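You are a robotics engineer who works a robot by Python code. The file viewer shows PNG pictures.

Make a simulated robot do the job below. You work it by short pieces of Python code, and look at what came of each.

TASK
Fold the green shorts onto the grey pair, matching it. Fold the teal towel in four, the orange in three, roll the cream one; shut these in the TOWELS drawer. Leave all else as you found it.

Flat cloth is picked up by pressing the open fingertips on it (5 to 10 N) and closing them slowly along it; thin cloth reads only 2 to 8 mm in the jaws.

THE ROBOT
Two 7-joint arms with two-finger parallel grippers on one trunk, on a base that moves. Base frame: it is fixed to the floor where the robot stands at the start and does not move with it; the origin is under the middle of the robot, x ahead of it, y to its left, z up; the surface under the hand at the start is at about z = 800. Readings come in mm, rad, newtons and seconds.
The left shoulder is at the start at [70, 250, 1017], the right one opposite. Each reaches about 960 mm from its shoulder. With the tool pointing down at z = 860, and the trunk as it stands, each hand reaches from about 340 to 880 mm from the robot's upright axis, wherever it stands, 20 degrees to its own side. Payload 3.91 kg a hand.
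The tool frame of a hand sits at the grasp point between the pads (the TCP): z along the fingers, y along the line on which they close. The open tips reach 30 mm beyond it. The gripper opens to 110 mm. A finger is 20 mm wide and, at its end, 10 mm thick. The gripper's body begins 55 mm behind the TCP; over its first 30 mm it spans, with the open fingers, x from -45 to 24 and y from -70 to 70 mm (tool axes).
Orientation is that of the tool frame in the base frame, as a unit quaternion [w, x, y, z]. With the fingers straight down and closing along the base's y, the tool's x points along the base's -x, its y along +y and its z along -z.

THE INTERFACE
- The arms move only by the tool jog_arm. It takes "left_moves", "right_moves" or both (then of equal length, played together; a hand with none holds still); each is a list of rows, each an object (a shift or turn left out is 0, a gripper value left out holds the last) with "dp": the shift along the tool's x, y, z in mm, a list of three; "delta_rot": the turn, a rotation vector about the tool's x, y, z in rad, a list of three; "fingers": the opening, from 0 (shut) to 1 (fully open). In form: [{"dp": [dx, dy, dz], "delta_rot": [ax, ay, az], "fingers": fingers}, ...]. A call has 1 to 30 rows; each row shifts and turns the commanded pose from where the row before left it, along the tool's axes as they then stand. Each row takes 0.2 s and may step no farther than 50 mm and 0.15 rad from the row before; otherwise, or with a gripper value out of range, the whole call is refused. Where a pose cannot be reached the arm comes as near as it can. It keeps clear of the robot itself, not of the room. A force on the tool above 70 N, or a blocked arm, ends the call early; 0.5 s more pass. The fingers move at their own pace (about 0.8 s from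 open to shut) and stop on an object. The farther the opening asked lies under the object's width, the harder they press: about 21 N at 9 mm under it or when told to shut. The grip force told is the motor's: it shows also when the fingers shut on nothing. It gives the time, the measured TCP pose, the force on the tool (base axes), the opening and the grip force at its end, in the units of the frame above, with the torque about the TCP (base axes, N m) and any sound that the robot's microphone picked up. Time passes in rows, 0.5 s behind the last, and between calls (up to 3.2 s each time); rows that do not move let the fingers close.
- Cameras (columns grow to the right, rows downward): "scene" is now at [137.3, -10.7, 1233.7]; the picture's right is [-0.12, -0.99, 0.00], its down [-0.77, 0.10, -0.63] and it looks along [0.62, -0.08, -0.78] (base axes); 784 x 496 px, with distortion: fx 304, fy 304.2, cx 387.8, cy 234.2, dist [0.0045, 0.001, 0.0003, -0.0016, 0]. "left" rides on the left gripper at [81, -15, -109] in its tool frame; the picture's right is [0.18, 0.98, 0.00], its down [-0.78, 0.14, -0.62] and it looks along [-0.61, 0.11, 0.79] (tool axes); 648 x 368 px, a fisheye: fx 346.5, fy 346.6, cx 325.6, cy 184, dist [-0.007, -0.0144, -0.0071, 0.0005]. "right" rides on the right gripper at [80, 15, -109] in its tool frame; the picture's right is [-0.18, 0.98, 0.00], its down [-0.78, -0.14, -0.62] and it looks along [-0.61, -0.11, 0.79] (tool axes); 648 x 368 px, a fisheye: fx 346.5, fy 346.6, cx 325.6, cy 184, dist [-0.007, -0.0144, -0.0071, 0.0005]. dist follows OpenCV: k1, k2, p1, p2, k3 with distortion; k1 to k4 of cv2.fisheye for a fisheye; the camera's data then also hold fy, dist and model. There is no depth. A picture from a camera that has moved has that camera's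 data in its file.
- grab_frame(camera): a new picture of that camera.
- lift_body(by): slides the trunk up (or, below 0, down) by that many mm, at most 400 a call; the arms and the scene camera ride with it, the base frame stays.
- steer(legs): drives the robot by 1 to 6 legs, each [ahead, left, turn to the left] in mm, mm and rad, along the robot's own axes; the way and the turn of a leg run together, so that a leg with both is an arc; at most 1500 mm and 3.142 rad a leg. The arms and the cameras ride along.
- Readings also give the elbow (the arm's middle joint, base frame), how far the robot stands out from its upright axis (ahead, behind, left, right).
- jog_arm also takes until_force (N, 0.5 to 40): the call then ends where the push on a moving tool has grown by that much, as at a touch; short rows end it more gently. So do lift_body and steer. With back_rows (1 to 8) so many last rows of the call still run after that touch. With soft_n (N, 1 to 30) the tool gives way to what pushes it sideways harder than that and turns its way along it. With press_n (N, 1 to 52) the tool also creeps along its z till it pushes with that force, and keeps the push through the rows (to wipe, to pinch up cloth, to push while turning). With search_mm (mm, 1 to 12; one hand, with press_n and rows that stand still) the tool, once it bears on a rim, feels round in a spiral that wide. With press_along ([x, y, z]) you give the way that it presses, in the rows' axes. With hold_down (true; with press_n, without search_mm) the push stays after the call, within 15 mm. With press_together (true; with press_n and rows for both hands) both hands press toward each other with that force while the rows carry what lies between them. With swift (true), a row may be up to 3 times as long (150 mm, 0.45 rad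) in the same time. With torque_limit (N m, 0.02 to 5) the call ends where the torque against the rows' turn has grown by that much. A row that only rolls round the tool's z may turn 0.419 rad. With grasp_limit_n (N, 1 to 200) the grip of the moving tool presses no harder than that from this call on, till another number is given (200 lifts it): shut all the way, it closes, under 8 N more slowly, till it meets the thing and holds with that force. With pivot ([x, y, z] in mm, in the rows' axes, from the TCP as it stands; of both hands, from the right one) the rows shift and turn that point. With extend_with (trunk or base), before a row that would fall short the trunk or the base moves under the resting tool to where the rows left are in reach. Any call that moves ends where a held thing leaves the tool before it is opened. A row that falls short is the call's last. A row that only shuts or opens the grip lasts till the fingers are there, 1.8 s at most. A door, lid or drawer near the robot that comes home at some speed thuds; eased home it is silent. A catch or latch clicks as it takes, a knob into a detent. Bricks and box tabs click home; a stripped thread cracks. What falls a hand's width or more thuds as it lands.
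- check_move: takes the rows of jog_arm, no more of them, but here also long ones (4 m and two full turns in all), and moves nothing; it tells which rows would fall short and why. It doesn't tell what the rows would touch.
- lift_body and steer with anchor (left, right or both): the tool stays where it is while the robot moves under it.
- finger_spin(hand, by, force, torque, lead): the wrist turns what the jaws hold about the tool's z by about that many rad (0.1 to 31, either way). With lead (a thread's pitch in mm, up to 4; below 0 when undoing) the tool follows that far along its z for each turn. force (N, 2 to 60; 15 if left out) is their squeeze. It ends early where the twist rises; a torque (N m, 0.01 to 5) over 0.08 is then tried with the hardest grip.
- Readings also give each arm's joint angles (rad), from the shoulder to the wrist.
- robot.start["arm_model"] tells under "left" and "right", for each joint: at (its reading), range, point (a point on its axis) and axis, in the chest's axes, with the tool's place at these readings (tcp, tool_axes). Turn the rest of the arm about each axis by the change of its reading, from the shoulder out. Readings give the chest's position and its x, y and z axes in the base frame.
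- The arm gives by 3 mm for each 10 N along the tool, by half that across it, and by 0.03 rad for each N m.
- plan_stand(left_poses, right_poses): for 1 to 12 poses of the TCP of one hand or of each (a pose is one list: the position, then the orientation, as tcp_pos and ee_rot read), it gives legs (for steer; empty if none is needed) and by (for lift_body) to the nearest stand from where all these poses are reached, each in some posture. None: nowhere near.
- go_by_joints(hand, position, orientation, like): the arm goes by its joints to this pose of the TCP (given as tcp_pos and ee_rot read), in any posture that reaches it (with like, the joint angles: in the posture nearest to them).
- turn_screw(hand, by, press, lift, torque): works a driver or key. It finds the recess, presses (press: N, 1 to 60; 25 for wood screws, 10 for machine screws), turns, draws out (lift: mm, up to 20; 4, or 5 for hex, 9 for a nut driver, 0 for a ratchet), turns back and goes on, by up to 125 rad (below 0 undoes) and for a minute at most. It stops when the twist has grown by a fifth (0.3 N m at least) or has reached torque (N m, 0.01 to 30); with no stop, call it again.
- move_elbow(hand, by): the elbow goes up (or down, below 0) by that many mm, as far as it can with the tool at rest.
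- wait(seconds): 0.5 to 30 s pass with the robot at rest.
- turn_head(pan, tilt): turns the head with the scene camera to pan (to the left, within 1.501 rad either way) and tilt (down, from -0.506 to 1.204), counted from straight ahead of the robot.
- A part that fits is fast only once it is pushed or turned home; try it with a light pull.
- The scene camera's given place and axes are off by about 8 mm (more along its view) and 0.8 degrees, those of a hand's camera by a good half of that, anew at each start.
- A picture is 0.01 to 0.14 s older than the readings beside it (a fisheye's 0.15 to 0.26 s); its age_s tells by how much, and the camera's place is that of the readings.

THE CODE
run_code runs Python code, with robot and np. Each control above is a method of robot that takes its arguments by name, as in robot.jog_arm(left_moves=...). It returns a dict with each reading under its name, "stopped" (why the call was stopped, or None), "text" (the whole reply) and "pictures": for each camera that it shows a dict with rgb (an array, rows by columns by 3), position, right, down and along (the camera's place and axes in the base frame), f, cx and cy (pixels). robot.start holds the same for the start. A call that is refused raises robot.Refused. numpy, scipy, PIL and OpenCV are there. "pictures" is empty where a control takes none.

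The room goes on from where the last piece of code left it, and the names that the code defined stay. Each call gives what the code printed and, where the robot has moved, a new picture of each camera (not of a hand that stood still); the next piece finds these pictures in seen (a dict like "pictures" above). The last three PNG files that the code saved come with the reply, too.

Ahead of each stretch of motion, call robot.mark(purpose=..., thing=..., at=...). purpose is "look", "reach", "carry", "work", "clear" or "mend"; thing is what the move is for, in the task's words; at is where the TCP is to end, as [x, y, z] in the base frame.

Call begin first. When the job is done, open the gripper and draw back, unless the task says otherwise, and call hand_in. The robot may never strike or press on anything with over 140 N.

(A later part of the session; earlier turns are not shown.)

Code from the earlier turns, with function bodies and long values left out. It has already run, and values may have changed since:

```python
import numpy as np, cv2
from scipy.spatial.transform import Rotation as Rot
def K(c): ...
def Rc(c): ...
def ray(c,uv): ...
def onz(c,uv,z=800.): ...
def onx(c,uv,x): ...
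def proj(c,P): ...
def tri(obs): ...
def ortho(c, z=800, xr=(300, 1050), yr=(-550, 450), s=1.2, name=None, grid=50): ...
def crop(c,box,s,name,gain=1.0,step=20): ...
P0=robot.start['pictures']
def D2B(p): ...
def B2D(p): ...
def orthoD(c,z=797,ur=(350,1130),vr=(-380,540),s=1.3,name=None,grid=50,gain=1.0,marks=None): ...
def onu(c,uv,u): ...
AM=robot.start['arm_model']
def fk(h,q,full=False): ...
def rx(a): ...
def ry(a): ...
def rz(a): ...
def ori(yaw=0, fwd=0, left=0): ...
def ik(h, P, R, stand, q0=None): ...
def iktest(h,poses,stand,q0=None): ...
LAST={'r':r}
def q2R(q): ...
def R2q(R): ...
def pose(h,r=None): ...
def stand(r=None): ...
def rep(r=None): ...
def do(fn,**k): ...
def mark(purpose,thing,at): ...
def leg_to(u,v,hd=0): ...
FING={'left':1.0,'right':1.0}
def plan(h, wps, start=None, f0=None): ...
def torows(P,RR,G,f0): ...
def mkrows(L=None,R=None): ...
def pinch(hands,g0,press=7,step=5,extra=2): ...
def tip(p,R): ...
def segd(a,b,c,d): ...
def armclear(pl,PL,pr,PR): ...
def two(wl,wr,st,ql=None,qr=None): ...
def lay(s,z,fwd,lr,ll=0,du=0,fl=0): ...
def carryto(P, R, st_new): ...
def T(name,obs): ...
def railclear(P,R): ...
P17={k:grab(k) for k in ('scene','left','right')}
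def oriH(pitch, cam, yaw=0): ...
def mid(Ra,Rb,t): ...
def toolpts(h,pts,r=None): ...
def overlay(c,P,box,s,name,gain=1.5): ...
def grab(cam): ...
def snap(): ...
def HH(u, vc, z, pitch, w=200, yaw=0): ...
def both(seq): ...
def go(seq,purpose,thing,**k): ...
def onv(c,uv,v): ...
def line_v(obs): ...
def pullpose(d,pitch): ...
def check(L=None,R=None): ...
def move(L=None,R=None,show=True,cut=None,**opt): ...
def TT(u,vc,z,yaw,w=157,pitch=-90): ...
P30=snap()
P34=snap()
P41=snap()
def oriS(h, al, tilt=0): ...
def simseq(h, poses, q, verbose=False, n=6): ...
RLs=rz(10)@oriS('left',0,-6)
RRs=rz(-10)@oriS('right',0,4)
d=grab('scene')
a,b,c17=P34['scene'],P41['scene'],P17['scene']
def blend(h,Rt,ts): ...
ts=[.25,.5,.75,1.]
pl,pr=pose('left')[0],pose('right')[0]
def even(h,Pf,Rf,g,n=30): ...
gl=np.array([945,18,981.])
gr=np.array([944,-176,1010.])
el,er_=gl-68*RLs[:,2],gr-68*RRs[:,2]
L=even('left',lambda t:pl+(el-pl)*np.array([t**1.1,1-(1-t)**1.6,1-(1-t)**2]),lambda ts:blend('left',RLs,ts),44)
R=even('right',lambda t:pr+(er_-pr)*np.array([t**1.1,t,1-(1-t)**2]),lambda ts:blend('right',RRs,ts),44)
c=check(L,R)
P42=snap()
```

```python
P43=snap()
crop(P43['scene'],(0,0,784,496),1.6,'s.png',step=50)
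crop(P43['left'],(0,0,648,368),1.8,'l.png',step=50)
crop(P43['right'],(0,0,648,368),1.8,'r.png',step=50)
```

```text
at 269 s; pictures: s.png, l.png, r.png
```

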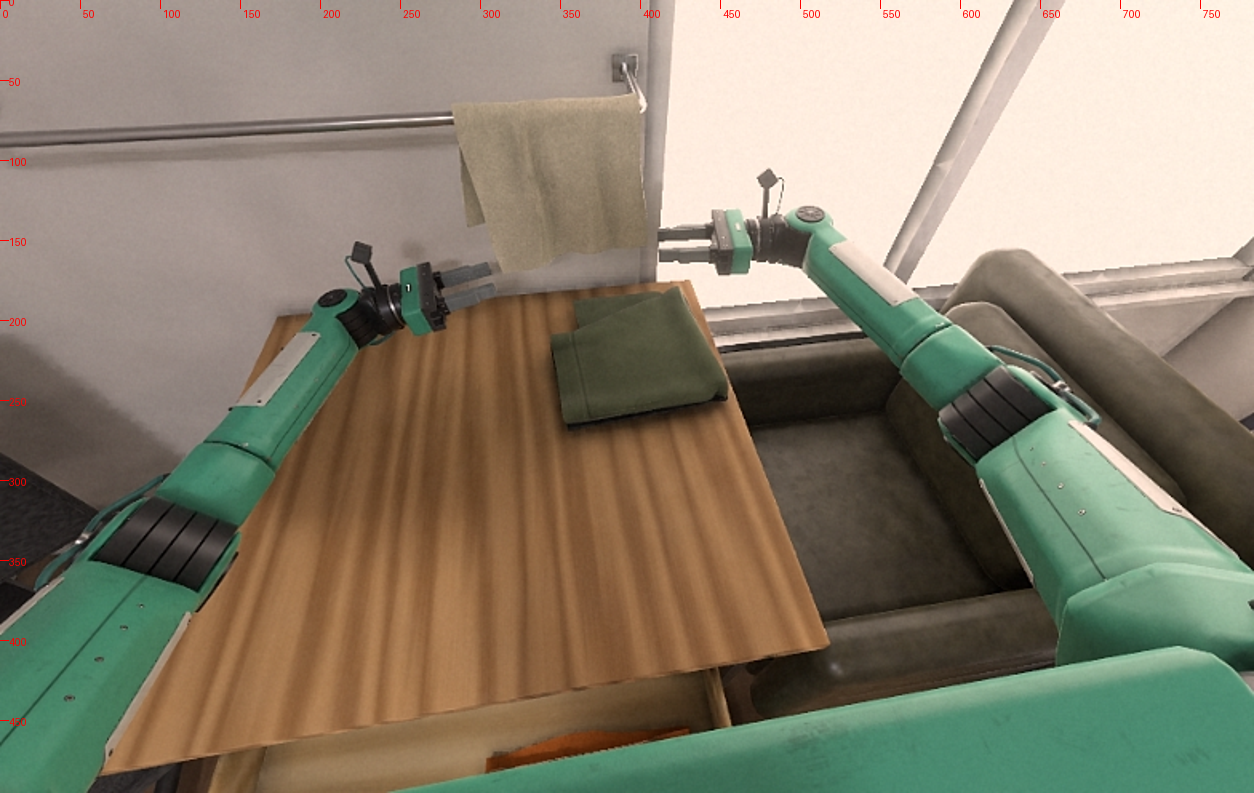

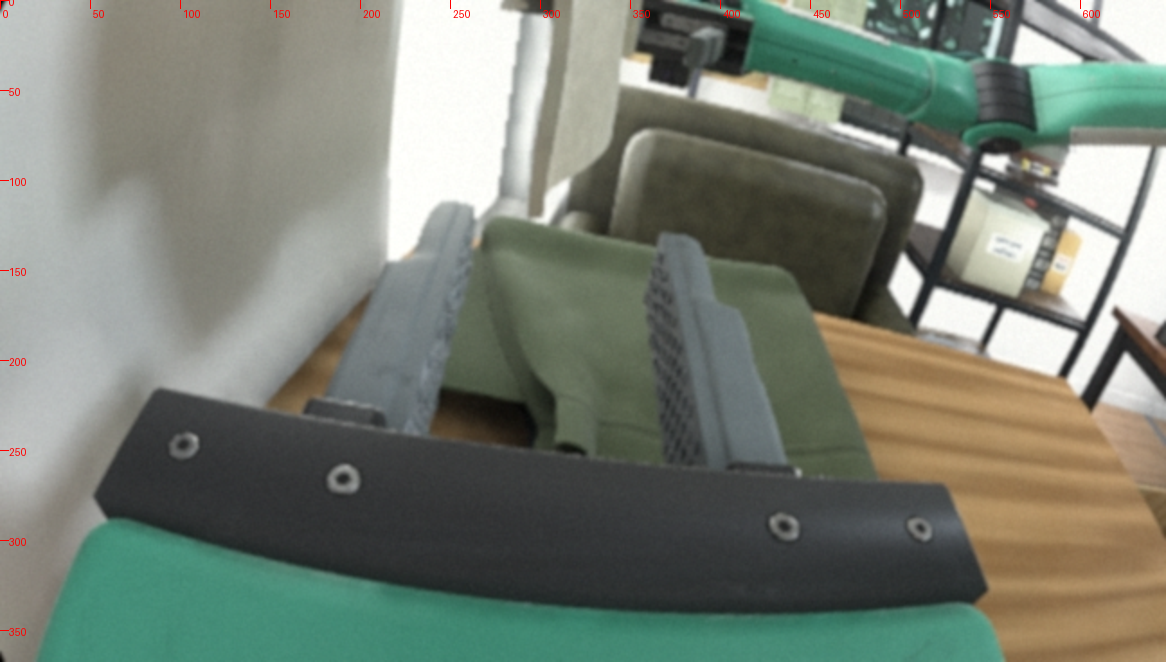

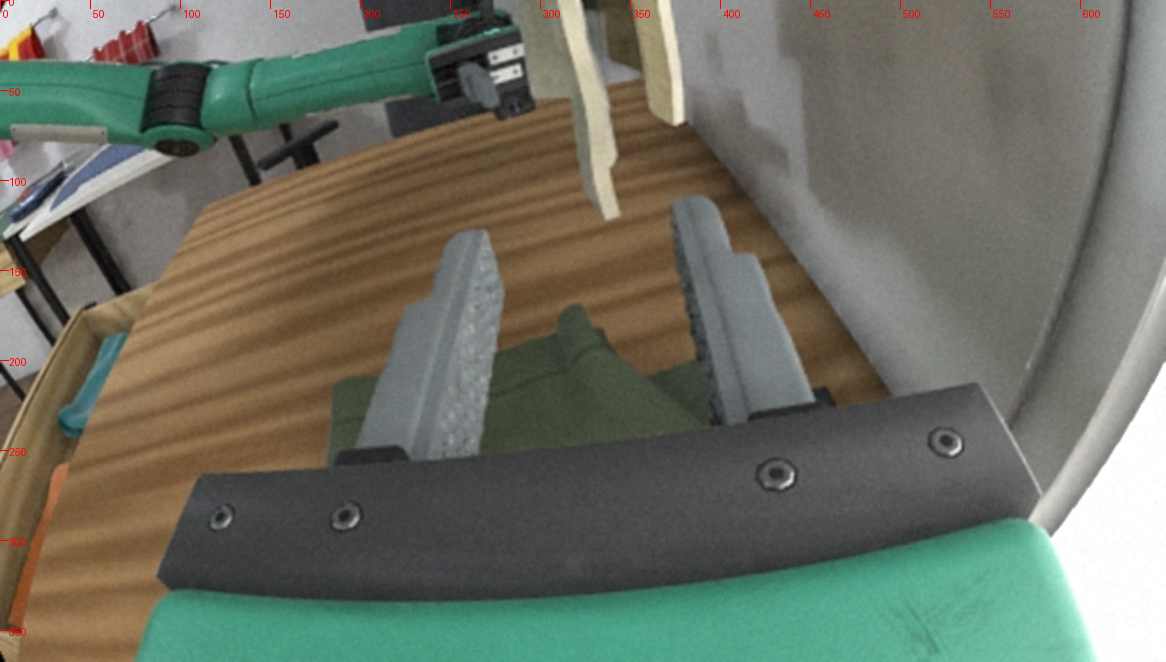

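```python
crop(P43['scene'],(270,40,450,200),6,'s.png',step=10)
crop(P43['left'],(230,0,400,150),6,'l.png',step=10)
crop(P43['right'],(250,0,420,150),6,'r.png',step=10)
```

```text
at 269 s; pictures: s.png, l.png, r.png
```

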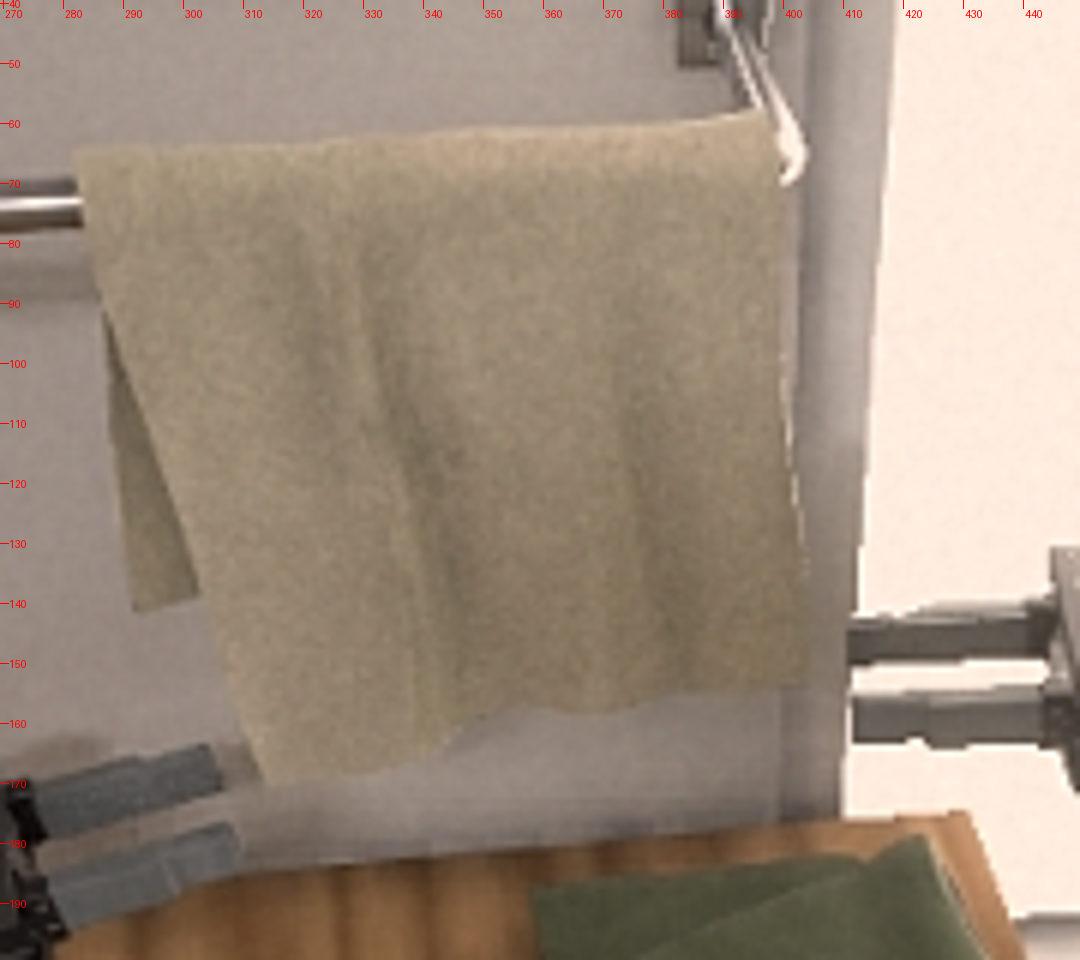

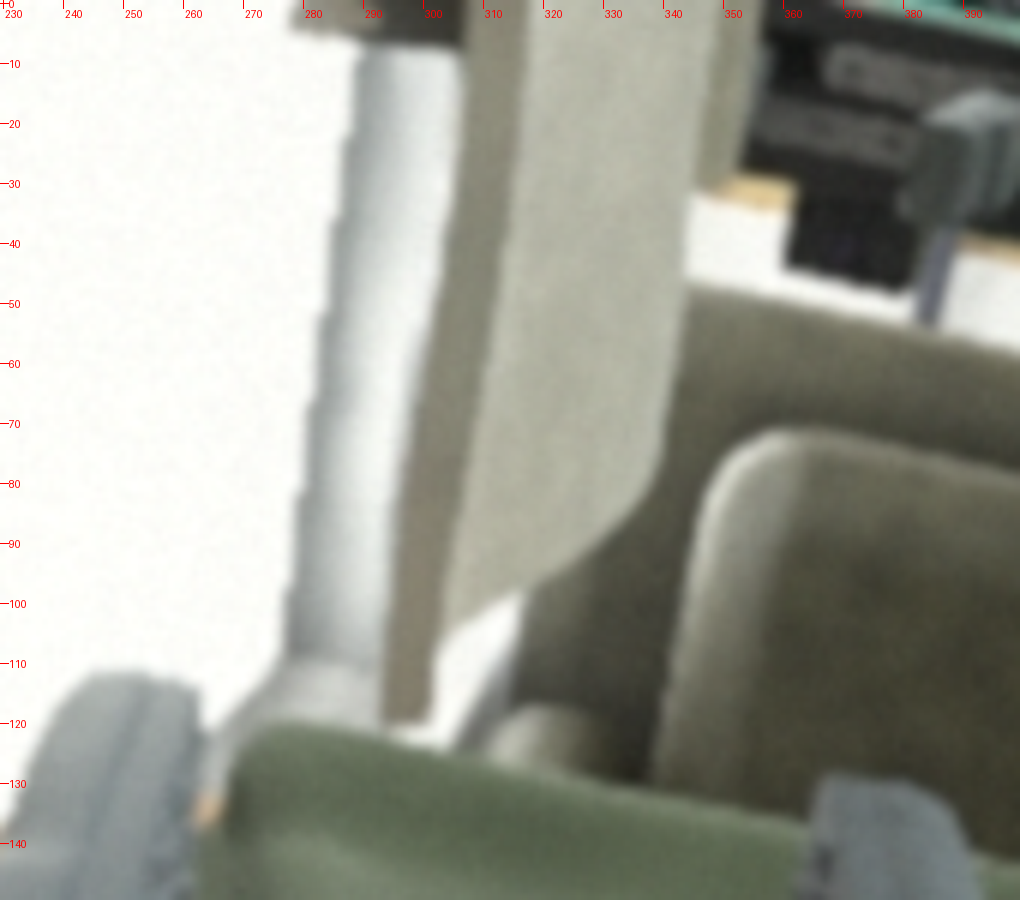

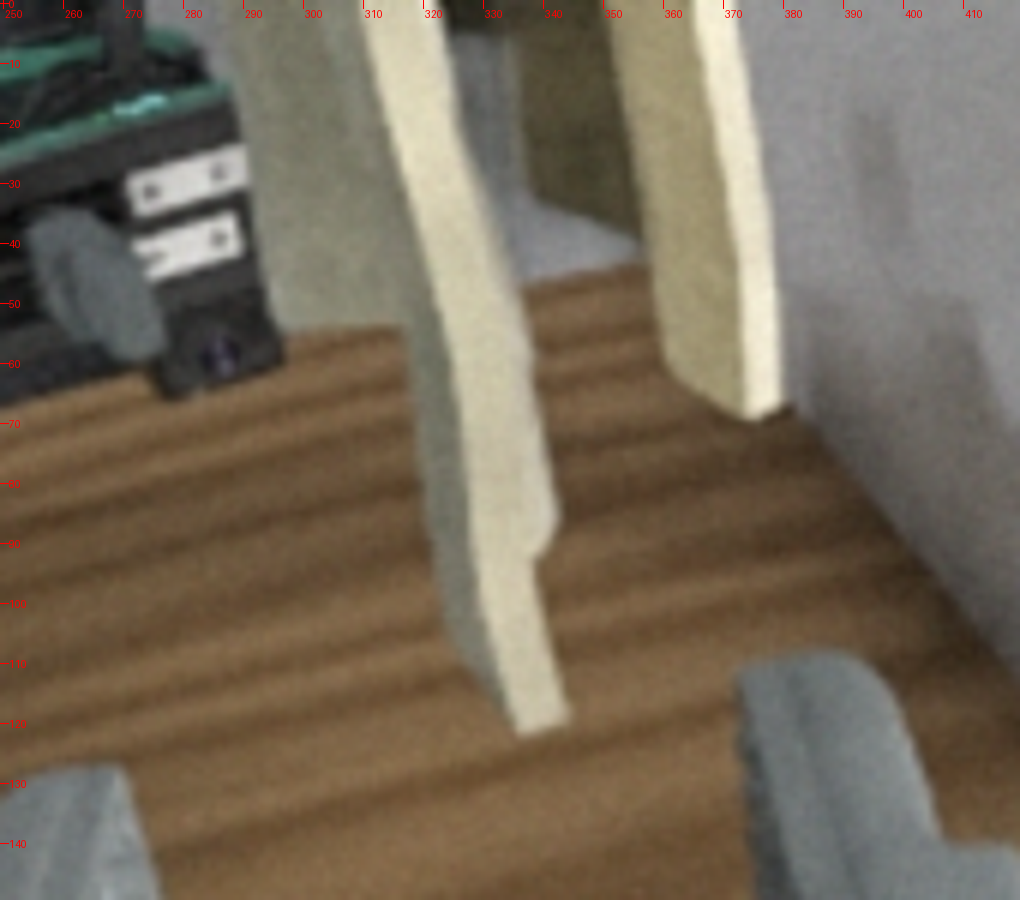

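```python
S=P43['scene'];Lc=P43['left'];Rc=P43['right']
bl=T('bl',[(S,(313.5,170)),(Lc,(297,119.5))])
br=T('br',[(S,(403,153)),(Rc,(339.5,120))])
print('back left', T('bbl',[(S,(291.5,141)),(Lc,(279,4))]))
for h,c in (('left',Lc),('right',Rc)):
    p,R=pose(h)
    for s in (-1,1):
        t=p+R@np.array([0,s*27,30.])
        print(h,s,t.round(),'scene',proj(S,D2B(t[None])).round(1),'own',proj(c,D2B((p+R@np.array([8,s*22,30.]))[None])).round(1))
    print(h,'corner in tool',(R.T@((bl if h=='left' else br)-p)).round(1))
print(onv(Rc,(376,68),-185),onv(Rc,(376,68),-170),onv(Rc,(376,68),-155))
print(onv(Rc,(340,88),-160),onv(Rc,(340,88),-140))
print(onv(Lc,(338,80),-20),onv(Lc,(338,80),-40))
```

```text
Traceback (most recent call last):
  File "code88", line 2, in <module>
    bl=T('bl',[(S,(313.5,170)),(Lc,(297,119.5))])
  File "code29", line 4, in T
    P,e=tri(obs);print(name,B2D(P),np.array(e));return B2D(P)
        ~~~^^^^^
  File "code2", line 35, in tri
    d=ray(c,uv)[0]; M=np.eye(3)-np.outer(d,d); A+=M; b+=M@np.array(c['position'])
      ~~~^^^^^^
  File "code2", line 14, in ray
    n=n.reshape(-1,2); d=np.c_[n,np.ones(len(n))]@Rc(c).T
                                                  ~~^^^
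TypeError: 'dict' object is not callable
at 269 s; pictures: none, as the robot has not moved
```

```python
def Rc(c): return np.stack([np.array(c['right'],float),np.array(c['down'],float),np.array(c['along'],float)],1)
cS=P43['scene'];cL=P43['left'];cR=P43['right']
bl=T('bl',[(cS,(313.5,170)),(cL,(297,119.5))])
br=T('br',[(cS,(403,153)),(cR,(339.5,120))])
print('back left', T('bbl',[(cS,(291.5,141)),(cL,(279,4))]))
for h,c in (('left',cL),('right',cR)):
    p,R=pose(h)
    for s in (-1,1):
        t=p+R@np.array([0,s*27,30.])
        print(h,s,t.round(),'scene',proj(cS,D2B(t[None])).round(1),'own',proj(c,D2B((p+R@np.array([8,s*22,30.]))[None])).round(1))
    print(h,'corner in tool',(R.T@((bl if h=='left' else br)-p)).round(1))
print(onv(cR,(376,68),-185),onv(cR,(376,68),-170),onv(cR,(376,68),-155))
print(onv(cR,(340,88),-160),onv(cR,(340,88),-140))
print(onv(cL,(338,80),-20),onv(cL,(338,80),-40))
```

```text
bl [950.1  35.5 971.3] [3. 3.]
br [ 949.1 -187.5  999.9] [3.8 3.8]
bbl [ 962.3   72.7 1038. ] [5.9 5.9]
back left [ 962.3   72.7 1038. ]
left -1 [966.  59. 975.] scene [[303.6 164.3]] own [[267.4 113.1]]
left 1 [913.  50. 976.] scene [[306.9 177.2]] own [[363.2 128. ]]
left corner in tool [-6.4 -6.8 50.2]
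right -1 [ 913. -209. 1011.] scene [[413.9 155.5]] own [[273.6 132.7]]
right 1 [ 966. -218. 1011.] scene [[413.2 143. ]] own [[368.8 117.5]]
right corner in tool [-9.1  5.6 57.7]
[[ 975.3 -185.  1027.7]] [[ 979.3 -170.  1020.8]] [[ 983.3 -155.  1014. ]]
[[ 958.4 -160.  1008.5]] [[ 961.2 -140.   998.5]]
[[939.1 -20.  985.4]] [[940.5 -40.  980.5]]
at 269 s; pictures: none, as the robot has not moved
```

```python
print(onv(cR,(360,60),-160),onv(cR,(360,60),-140))
for h in ('left','right'):
    print(h,np.array(AM[h]['range']).round(2).tolist())
st0=(170,-43,0,1216);st1=(60,190,0,1216)
for h,s in (('left',1),('right',-1)):
    q=np.array(LAST['r'][h+'_joints']) if h+'_joints' in LAST['r'] else None
    if q is None: print([k for k in LAST['r'].keys()])
    vc=-70
    seq=[((940,vc+s*97,1000),0,0,st0),((880,vc+s*103,1060),0,0,st0),((800,vc+s*108,1190),0,0,st0),((750,vc+s*108,1330),0,0,st0),((690,vc+s*108,1370),0,0,st0),((640,vc+s*108,1320),0,0,st0),
         ((530,163+s*108,1320),0,0,st1),((530,180+s*108,1220),90,0,st1),((530,190+s*108,1120),180,0,st1),((540,190+s*108,1050),250,0,st1),((620,190+s*108,920),250,10,st1),((720,190+s*108,825),250,28,st1)]
    print(h);simseq(h,seq,q)
```

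```text
[[ 973.  -160.  1023.5]] [[ 977.3 -140.  1015.2]]
left [[-1.15, 2.97], [-0.4, 2.57], [-2.57, 2.57], [0.03, 2.51], [-2.86, 2.86], [-2.01, 2.01], [-3.0, 3.0]]
right [[-1.15, 2.97], [-0.4, 2.57], [-2.57, 2.57], [0.03, 2.51], [-2.86, 2.86], [-2.01, 2.01], [-3.0, 3.0]]
['stopped', 'text', 'time_s', 'left_tcp_pos', 'left_ee_rot', 'left_ft_force', 'left_moment', 'left_finger_gap', 'left_grasp_force', 'left_joint angles', 'left_elbow', 'right_tcp_pos', 'right_ee_rot', 'right_ft_force', 'right_moment', 'right_finger_gap', 'right_grasp_force', 'right_joint angles', 'right_elbow', "left joints allow a turn about the tool's z of", "right joints allow a turn about the tool's z of", 'trunk travel left (down, up)', 'robot x, y, heading', 'stands out', 'chest position', 'chest axes', 'head pan, tilt', 'pictures']
left
    [ 880.   33. 1060.] 0 err 0 0.00 q 1.03 0.52 -1.01 1.20 2.57 -1.04 1.65 [ 552.  395. 1044.]
    [ 800.   38. 1190.] 0 err 0 0.00 q 1.14 0.72 -1.00 1.62 2.57 -0.84 1.94 [ 528.  462. 1096.]
    [ 750.   38. 1330.] 0 err 0 0.00 q 1.38 0.79 -1.01 1.76 2.57 -0.77 2.24 [ 532.  482. 1172.]
    [ 690.   38. 1370.] 0 err 0 0.00 q 1.46 0.87 -1.01 1.92 2.57 -0.68 2.38 [ 512.  505. 1199.]
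    [ 640.   38. 1320.] 0 err 0 0.00 q 1.36 0.97 -1.01 2.12 2.55 -0.57 2.35 [ 479.  530. 1177.]
    [ 530.  271. 1320.] 0 err 0 0.00 q 1.36 0.97 -1.01 2.12 2.55 -0.57 2.35 [ 369.  763. 1177.]
    [ 530.  288. 1220.] 90 err 0 0.00 q 0.81 0.86 -0.61 2.16 2.25 -0.75 0.80 [ 337.  740. 1043.]
    [ 530.  298. 1120.] 180 err 0 0.00 q 0.41 0.64 -0.33 2.12 2.03 -1.01 -0.86 [277. 678. 927.]
    [ 540.  298. 1050.] 250 err 0 0.00 q 0.25 0.46 -0.21 2.02 1.91 -1.20 -2.20 [241. 615. 872.]
    [620. 298. 920.] 250 err 0 0.00 q 0.35 0.41 -0.33 1.63 1.81 -1.29 -2.47 [275. 597. 876.]
    [720. 298. 825.] 250 err 0 0.00 q 0.60 0.33 -0.50 1.18 1.59 -1.33 -2.61 [363. 565. 914.]
['stopped', 'text', 'time_s', 'left_tcp_pos', 'left_ee_rot', 'left_ft_force', 'left_moment', 'left_finger_gap', 'left_grasp_force', 'left_joint angles', 'left_elbow', 'right_tcp_pos', 'right_ee_rot', 'right_ft_force', 'right_moment', 'right_finger_gap', 'right_grasp_force', 'right_joint angles', 'right_elbow', "left joints allow a turn about the tool's z of", "right joints allow a turn about the tool's z of", 'trunk travel left (down, up)', 'robot x, y, heading', 'stands out', 'chest position', 'chest axes', 'head pan, tilt', 'pictures']
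right
    [ 880. -173. 1060.] 0 err 0 0.00 q 1.03 0.61 -1.01 1.18 2.64 -1.13 1.62 [ 538. -504. 1055.]
    [ 800. -178. 1190.] 0 err 0 0.00 q 1.12 0.82 -0.98 1.60 2.66 -0.94 1.88 [ 502. -571. 1104.]
    [ 750. -178. 1330.] 0 err 0 0.00 q 1.35 0.89 -0.97 1.74 2.66 -0.88 2.17 [ 500. -591. 1171.]
    [ 690. -178. 1370.] 0 err 0 0.00 q 1.42 0.98 -0.95 1.90 2.67 -0.80 2.29 [ 476. -613. 1193.]
    [ 640. -178. 1320.] 0 err 0 0.00 q 1.28 1.10 -0.93 2.10 2.70 -0.70 2.22 [ 433. -638. 1173.]
    [ 530.   55. 1320.] 0 err 0 0.00 q 1.28 1.10 -0.93 2.10 2.70 -0.70 2.22 [ 323. -405. 1173.]
    [ 530.   72. 1220.] 90 err 0 0.00 q 0.78 0.93 -0.58 2.15 2.35 -0.78 0.72 [ 317. -371. 1053.]
    [ 530.   82. 1120.] 180 err 0 0.00 q 0.40 0.66 -0.33 2.11 2.06 -1.01 -0.88 [ 274. -298.  931.]
    [ 540.   82. 1050.] 250 err 0 0.00 q 0.25 0.47 -0.20 2.02 1.93 -1.20 -2.21 [ 239. -234.  874.]
    [620.  82. 920.] 250 err 0 0.00 q 0.34 0.42 -0.33 1.63 1.82 -1.30 -2.48 [ 274. -214.  878.]
    [720.  82. 825.] 250 err 0 0.00 q 0.60 0.34 -0.50 1.18 1.60 -1.34 -2.61 [ 362. -182.  915.]
at 269 s; pictures: none, as the robot has not moved
```

```python
names=[k for k,v in globals().items() if isinstance(v,dict) and 'scene' in v and isinstance(v['scene'],dict) and 'rgb' in v['scene']]
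for k in names:
    c=globals()[k]['scene'];a=B2D(np.array(c['along']));print(k,B2D(c['position']).round(),round(np.degrees(np.arctan2(a[1],a[0]))),round(np.degrees(np.arcsin(a[2]))))
names2=[k for k,v in globals().items() if isinstance(v,dict) and 'rgb' in v];print(names2)
```

```text
seen [ 310.  -55. 1436.] -9 -49
P0 [ 135.   25. 1234.] 8 -51
P1 [ 153.   41. 1290.] 15 -17
P2 [ 193.  209. 1441.] -6 -46
P3 [ 192.  210. 1441.] -6 -46
P4 [ 192.  210. 1442.] -6 -46
P5 [ 332.  210. 1440.] -6 -46
P6 [ 331.  210. 1440.] -6 -46
P7 [ 331.  210. 1440.] -6 -46
P8 [ 330.  210. 1440.] -6 -46
P9 [ 332.  210. 1440.] -6 -46
P10 [ 331.  210. 1440.] -6 -46
P11 [ 329.  209. 1440.] -6 -46
P12 [ 332.  210. 1440.] -6 -46
P13 [ 461.    1. 1438.] -15 -46
P14 [ 461.    1. 1438.] -15 -46
P15 [ 461.   -0. 1438.] -14 -46
P16 [ 461.   -2. 1437.] -14 -46
P17 [ 460.   -1. 1438.] -14 -46
P18 [ 247.  406. 1445.] 0 -42
P19 [ 249.  408. 1445.] 0 -42
P20 [ 250.  409. 1445.] 0 -42
P21 [ 247.  409. 1445.] 0 -42
P22 [ 249.  407. 1446.] 0 -42
P23 [ 248.  406. 1445.] 0 -42
P24 [ 247.  406. 1445.] 0 -42
P25 [ 133.  318. 1426.] -14 -55
P26 [ 132.  318. 1425.] -14 -55
P27 [ 132.  318. 1426.] -14 -55
P28 [ 136.  319. 1425.] -14 -55
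P29 [ 133.  319. 1426.] -14 -55
P30 [  35.  238. 1434.] -6 -49
P31 [  34.  238. 1433.] -6 -49
P32 [  34.  238. 1435.] -6 -49
P33 [  34.  237. 1433.] -6 -49
P34 [ 220.  251. 1445.] 0 -42
P35 [ 218.  251. 1444.] 0 -42
P36 [ -23.   72. 1433.] -8 -49
P37 [ -23.   72. 1433.] -8 -49
P38 [ -23.   72. 1433.] -8 -49
P39 [ -23.   72. 1430.] -8 -49
P40 [ -24.   72. 1437.] -8 -49
P41 [ -24.   72. 1443.] -8 -49
P42 [ 310.  -55. 1436.] -9 -49
P43 [ 310.  -55. 1436.] -9 -49
['c', 'c0', 'b', 'c1', 'c3', 'c5', 'd', 'c2', 'c18', 'cr', 'c17', 'S', 'Lc', 'cS', 'cL', 'cR']
at 269 s; pictures: none, as the robot has not moved
```

```python
crop(P0['scene'],(0,0,784,496),1.5,'a.png',step=50)
crop(P34['scene'],(0,0,784,496),1.5,'b.png',step=50)
crop(P30['scene'],(0,0,784,496),1.5,'c.png',step=50)
```

```text
at 269 s; pictures: a.png, b.png, c.png
```

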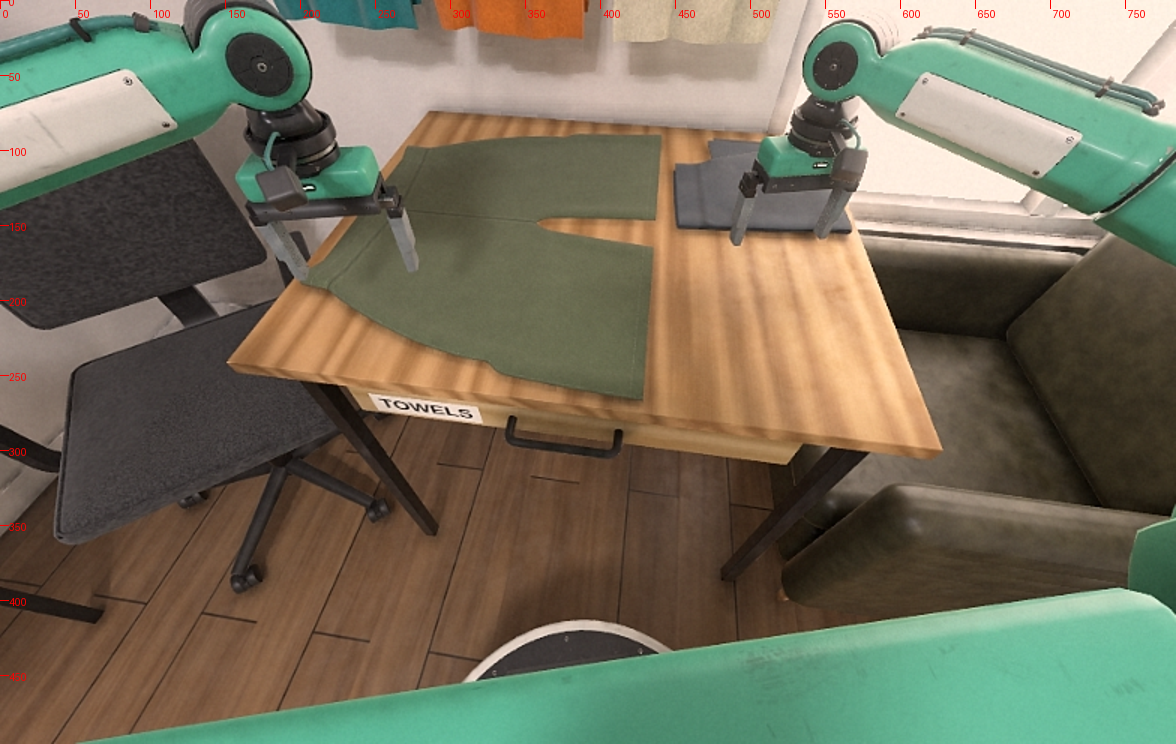

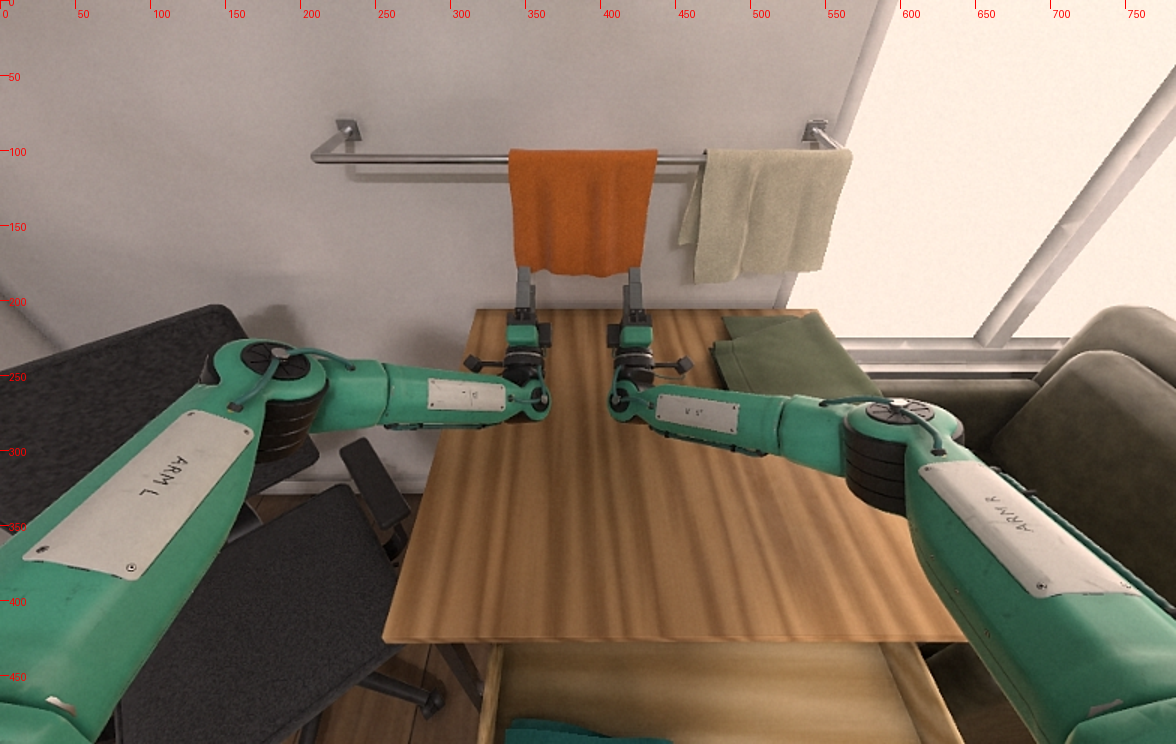

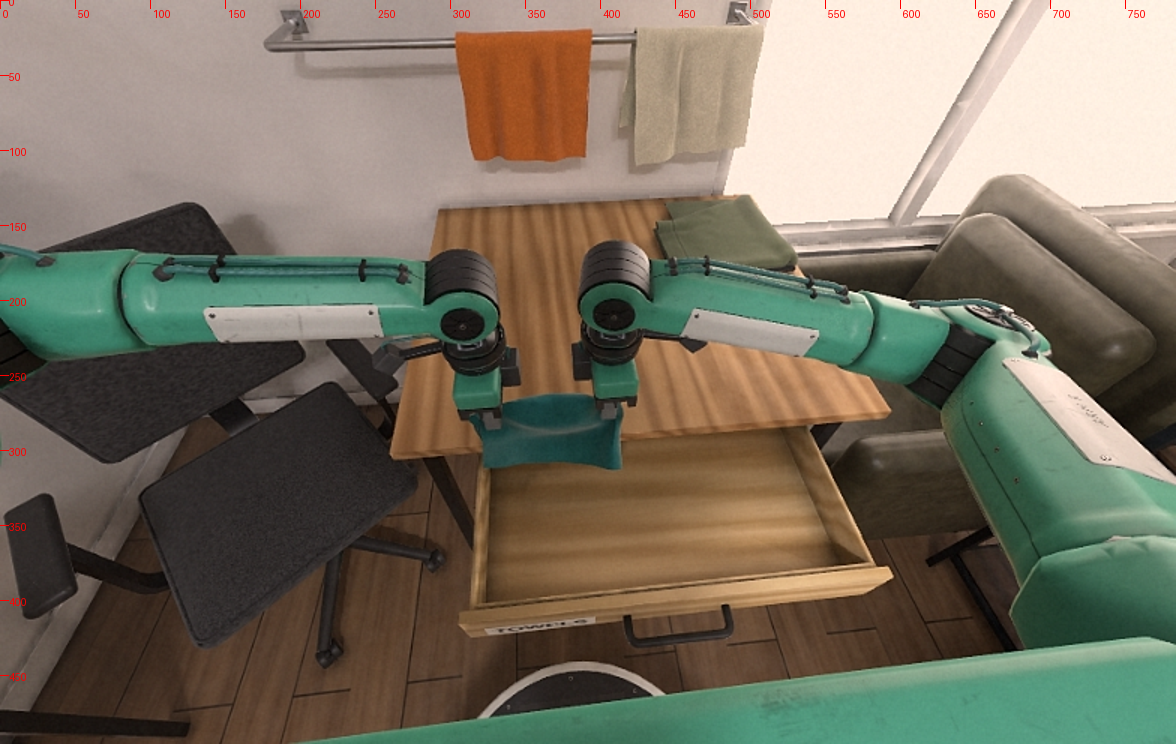

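```python
RL1=rz(6)@oriS('left',0,-6);RR1=rz(-8)@oriS('right',0,4)
Lw=[(4,(944,48,981),RLs,36),(4,(944,20,984),RL1,32)]
Rw=[(4,(945,-205,1011),RRs,32),(4,(940,-172,1010),RR1,28)]
c=check(Lw,Rw)
if 'every row' in c['text']:
    mark('reach','cream towel',(940,-172,1010));move(Lw,Rw)
P44=snap()
crop(P44['scene'],(230,30,490,220),4.5,'s.png',step=10)
```

```text
check(8 rows): every row is in reach
t 271.6 stopped: None stand [ 170.2  -43.     0.1 1215.9]
  left [944.7  20.7 983.8] z 0.11 -0.99 0.10 y -0.99 -0.11 0.00 F [-0.1  0.5 -0.8] gap 33.0 gf 0.1 q 0.94 0.27 -0.74 0.80 2.42 -1.18 1.48 elb [562. 301. 999.]
  right [ 939.9 -172.8 1010.4] z 0.14 0.99 -0.06 y 0.99 -0.14 0.00 F [0.4 0.3 0.7] gap 29.1 gf 0.1 q 0.99 0.47 -0.86 0.98 2.41 -1.11 1.63 elb [ 551. -459. 1028.]
  >> left joints allow a turn about the tool's z of: [4.538, -1.571]
  >> right joints allow a turn about the tool's z of: [1.571, -4.712]
at 272 s; pictures: scene, right, left, s.png
```

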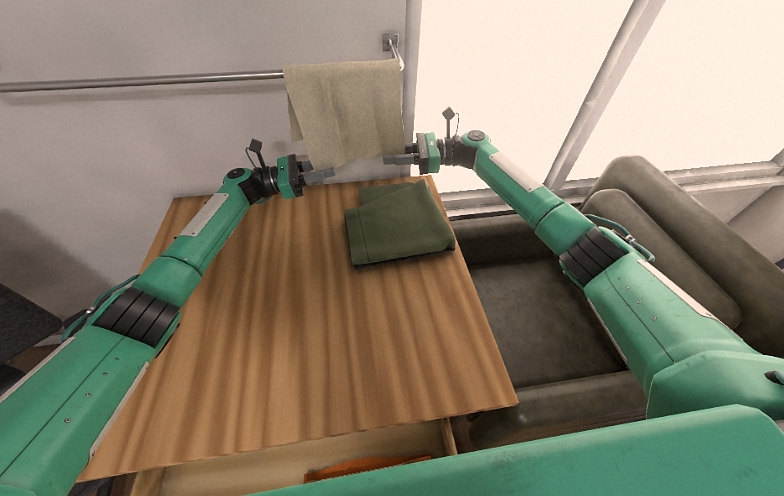

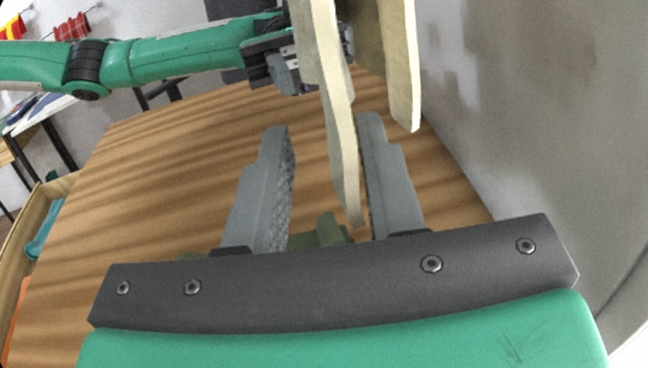

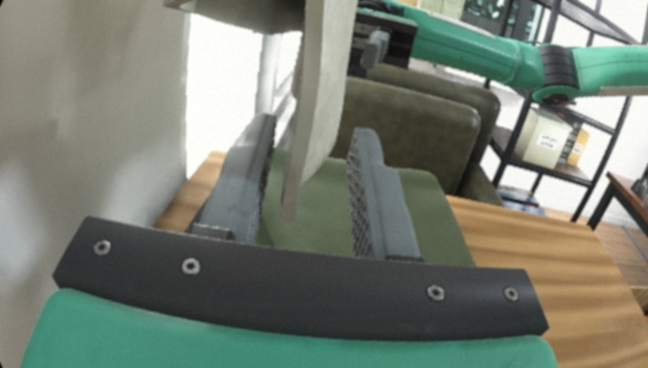

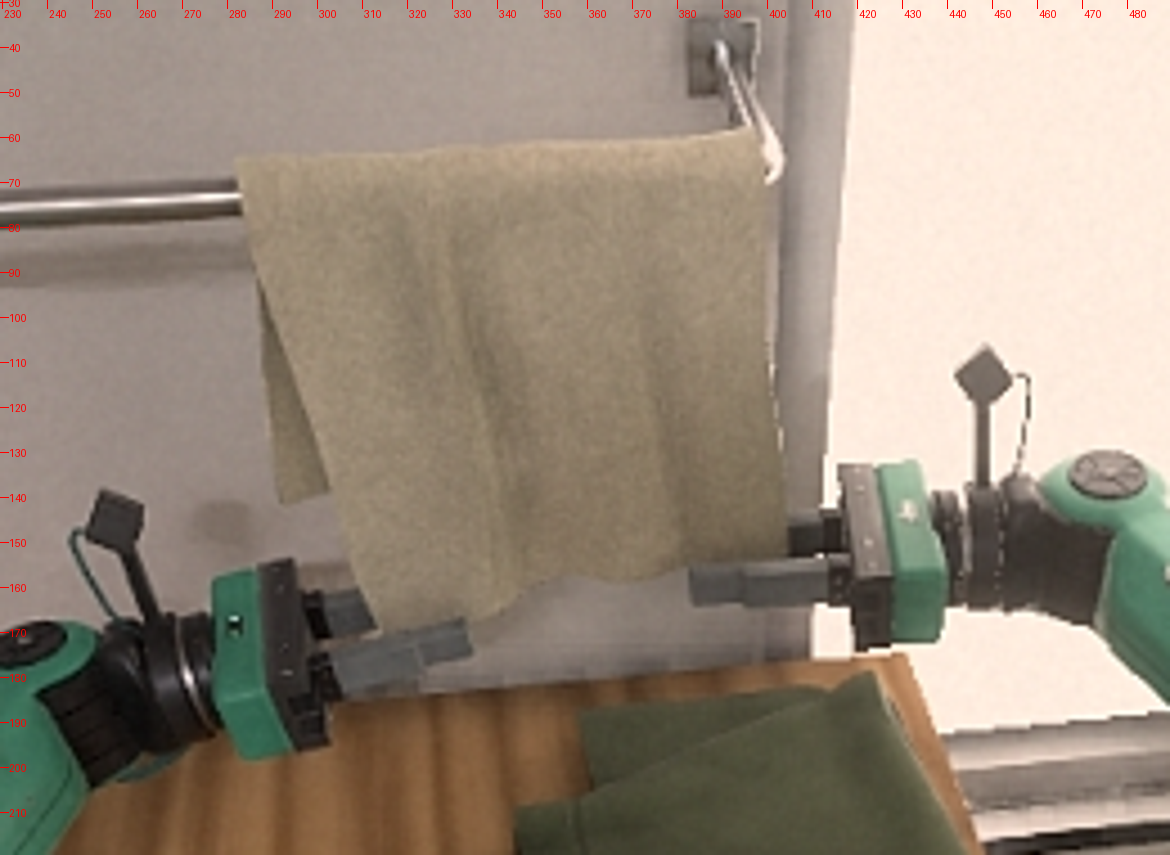

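```python
b1=T('bl',[(cL,(297,119.5)),(P44['left'],(287,221))]);b2=T('br',[(cR,(339.5,120)),(P44['right'],(356,227))])
for h,b_ in (('left',b1),('right',b2)):
    p,R=pose(h);print(h,(R.T@(b_-p)).round(1))
crop(P44['left'],(200,60,440,280),4,'l.png',step=20)
crop(P44['right'],(220,60,460,280),4,'r.png',step=20)
```

```text
bl [949.5  45.4 977.9] [0.5 0.5]
br [ 947.7 -205.2 1014.7] [1.4 1.4]
left [ -3.4  -7.4 -24.5]
right [  2.3  12.3 -31.2]
at 272 s; pictures: l.png, r.png
```

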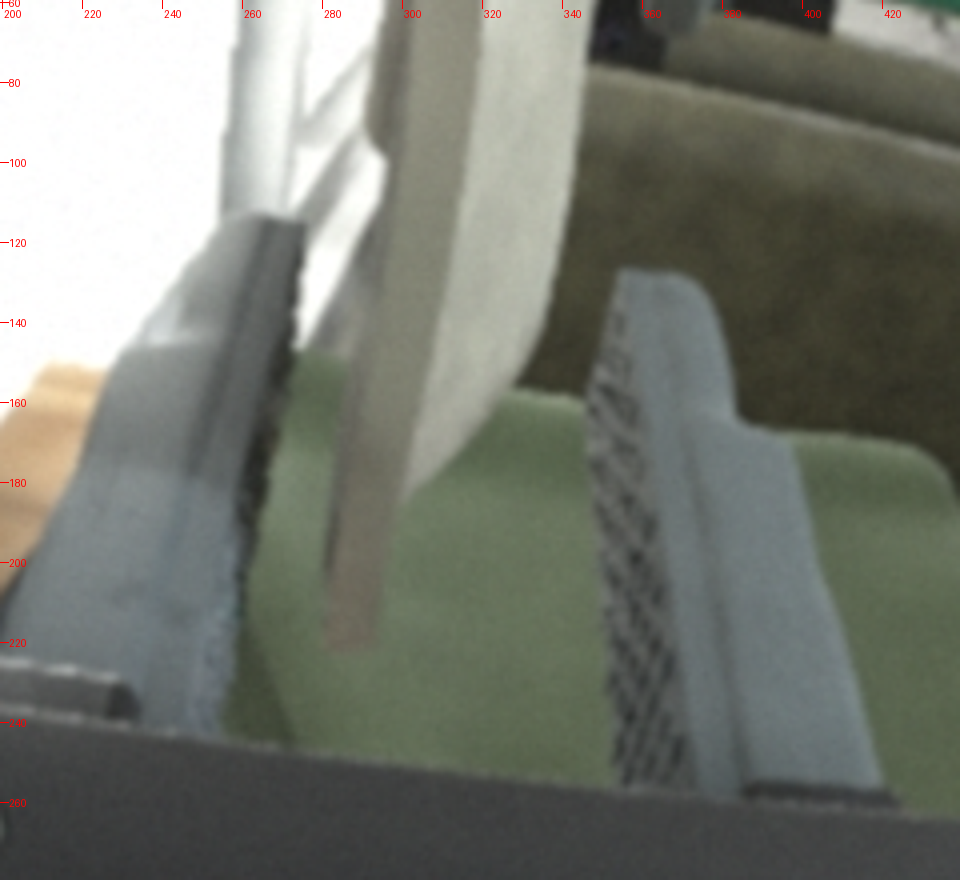

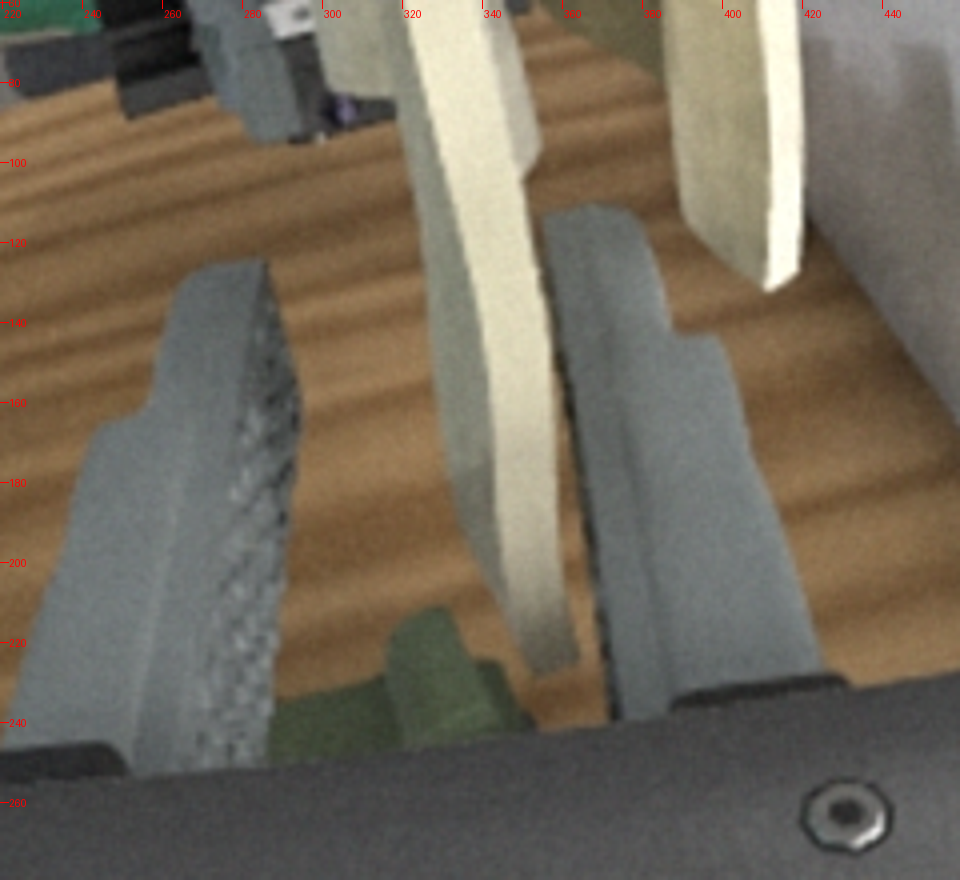

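```python
pl,Rl_=pose('left');pr,Rr_=pose('right')
Lw=[(2,pl+[1,1,4],None,16),(2,pl+[1,1,4],None,0),(2,None,None,0)]
Rw=[(2,pr+[2,-1,4],None,14),(2,pr+[2,-1,4],None,0),(2,None,None,0)]
mark('reach','cream towel',pr+[2,-1,4]);move(Lw,Rw)
P45=snap()
```

```text
t 274.1 stopped: None stand [ 170.2  -43.     0.1 1215.4]
  left [945.4  21.2 988. ] z 0.11 -0.99 0.10 y -0.99 -0.11 0.00 F [ 0.   0.2 -0.6] gap 3.4 gf 19.2 q 0.95 0.27 -0.74 0.81 2.42 -1.18 1.49 elb [ 563.  302. 1000.]
  right [ 942.2 -174.3 1014.5] z 0.14 0.99 -0.06 y 0.99 -0.14 0.01 F [0.6 0.6 0.5] gap 3.4 gf 19.7 q 1.01 0.48 -0.89 0.97 2.44 -1.11 1.61 elb [ 553. -462. 1034.]
  >> left joints allow a turn about the tool's z of: [4.538, -1.571]
  >> right joints allow a turn about the tool's z of: [1.571, -4.712]
at 274 s; pictures: scene, right, left
```

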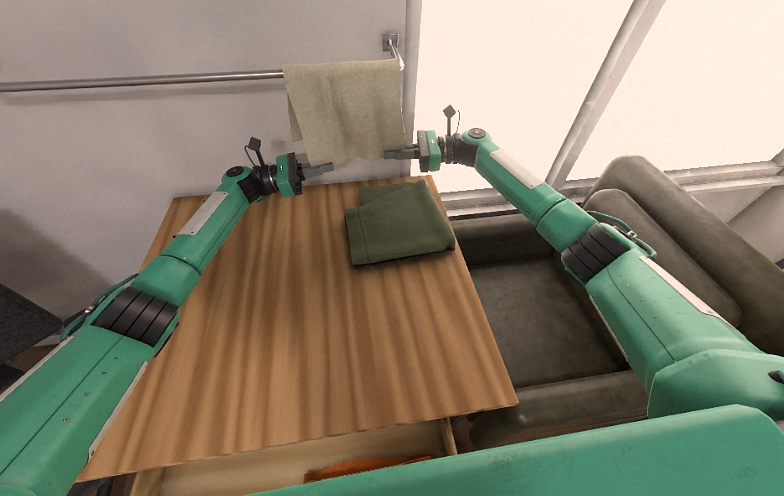

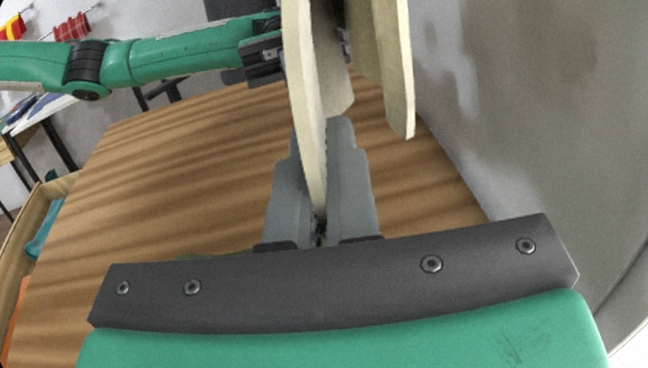

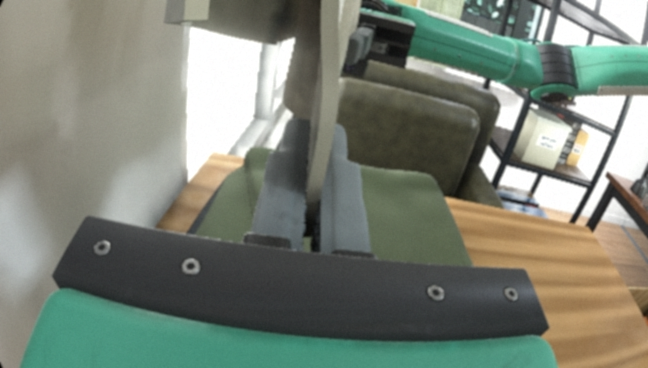

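```python
def SS(u,vc,z,al=0,tilt=0,w=203,dz=0):
    return [(np.array([u,vc+w/2,z-dz/2.]),oriS('left',al,tilt)),(np.array([u,vc-w/2,z+dz/2.]),oriS('right',al,tilt))]
def two(seq):
    Lw=[(n,x[0][0],x[0][1],(g[0] if g else None)) for n,x,*g in seq];Rw=[(n,x[1][0],x[1][1],(g[0] if g else None)) for n,x,*g in seq]
    return Lw,Rw
a1=SS(870,-72,1052,w=199,dz=14);a1=[(a1[0][0],mid(RL1,oriS('left',0,0),.5)),(a1[1][0],mid(RR1,oriS('right',0,0),.5))]
seq=[(4,a1),(4,SS(795,-66,1180,w=202)),(4,SS(748,-60,1320)),(4,SS(672,-55,1372)),(6,SS(595,-50,1320))]
Lw,Rw=two(seq)
c=check(Lw,Rw)
if 'every row' in c['text']:
    mark('carry','cream towel',seq[-1][1][1][0]);move(Lw,Rw)
P46=snap()
```

```text
check(22 rows): every row is in reach
t 279.6 stopped: None stand [ 170.2  -43.     0.1 1217.2]
  left [ 593.5   50.5 1318.7] z 0.00 -1.00 -0.00 y -1.00 -0.00 0.00 F [ 0.1  0.3 -0.8] gap 3.4 gf 18.7 q 1.18 1.00 -0.77 2.26 2.38 -0.61 2.55 elb [ 455.  537. 1143.]
  right [ 595.7 -150.4 1321.6] z 0.00 1.00 0.00 y 1.00 -0.00 -0.01 F [0.8 0.4 0.1] gap 3.4 gf 19.8 q 1.20 1.05 -0.79 2.24 2.49 -0.62 2.47 elb [ 440. -633. 1154.]
  >> left joints allow a turn about the tool's z of: [5.934, -0.873]
  >> right joints allow a turn about the tool's z of: [0.873, -5.934]
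at 281 s; pictures: scene, right, left
```

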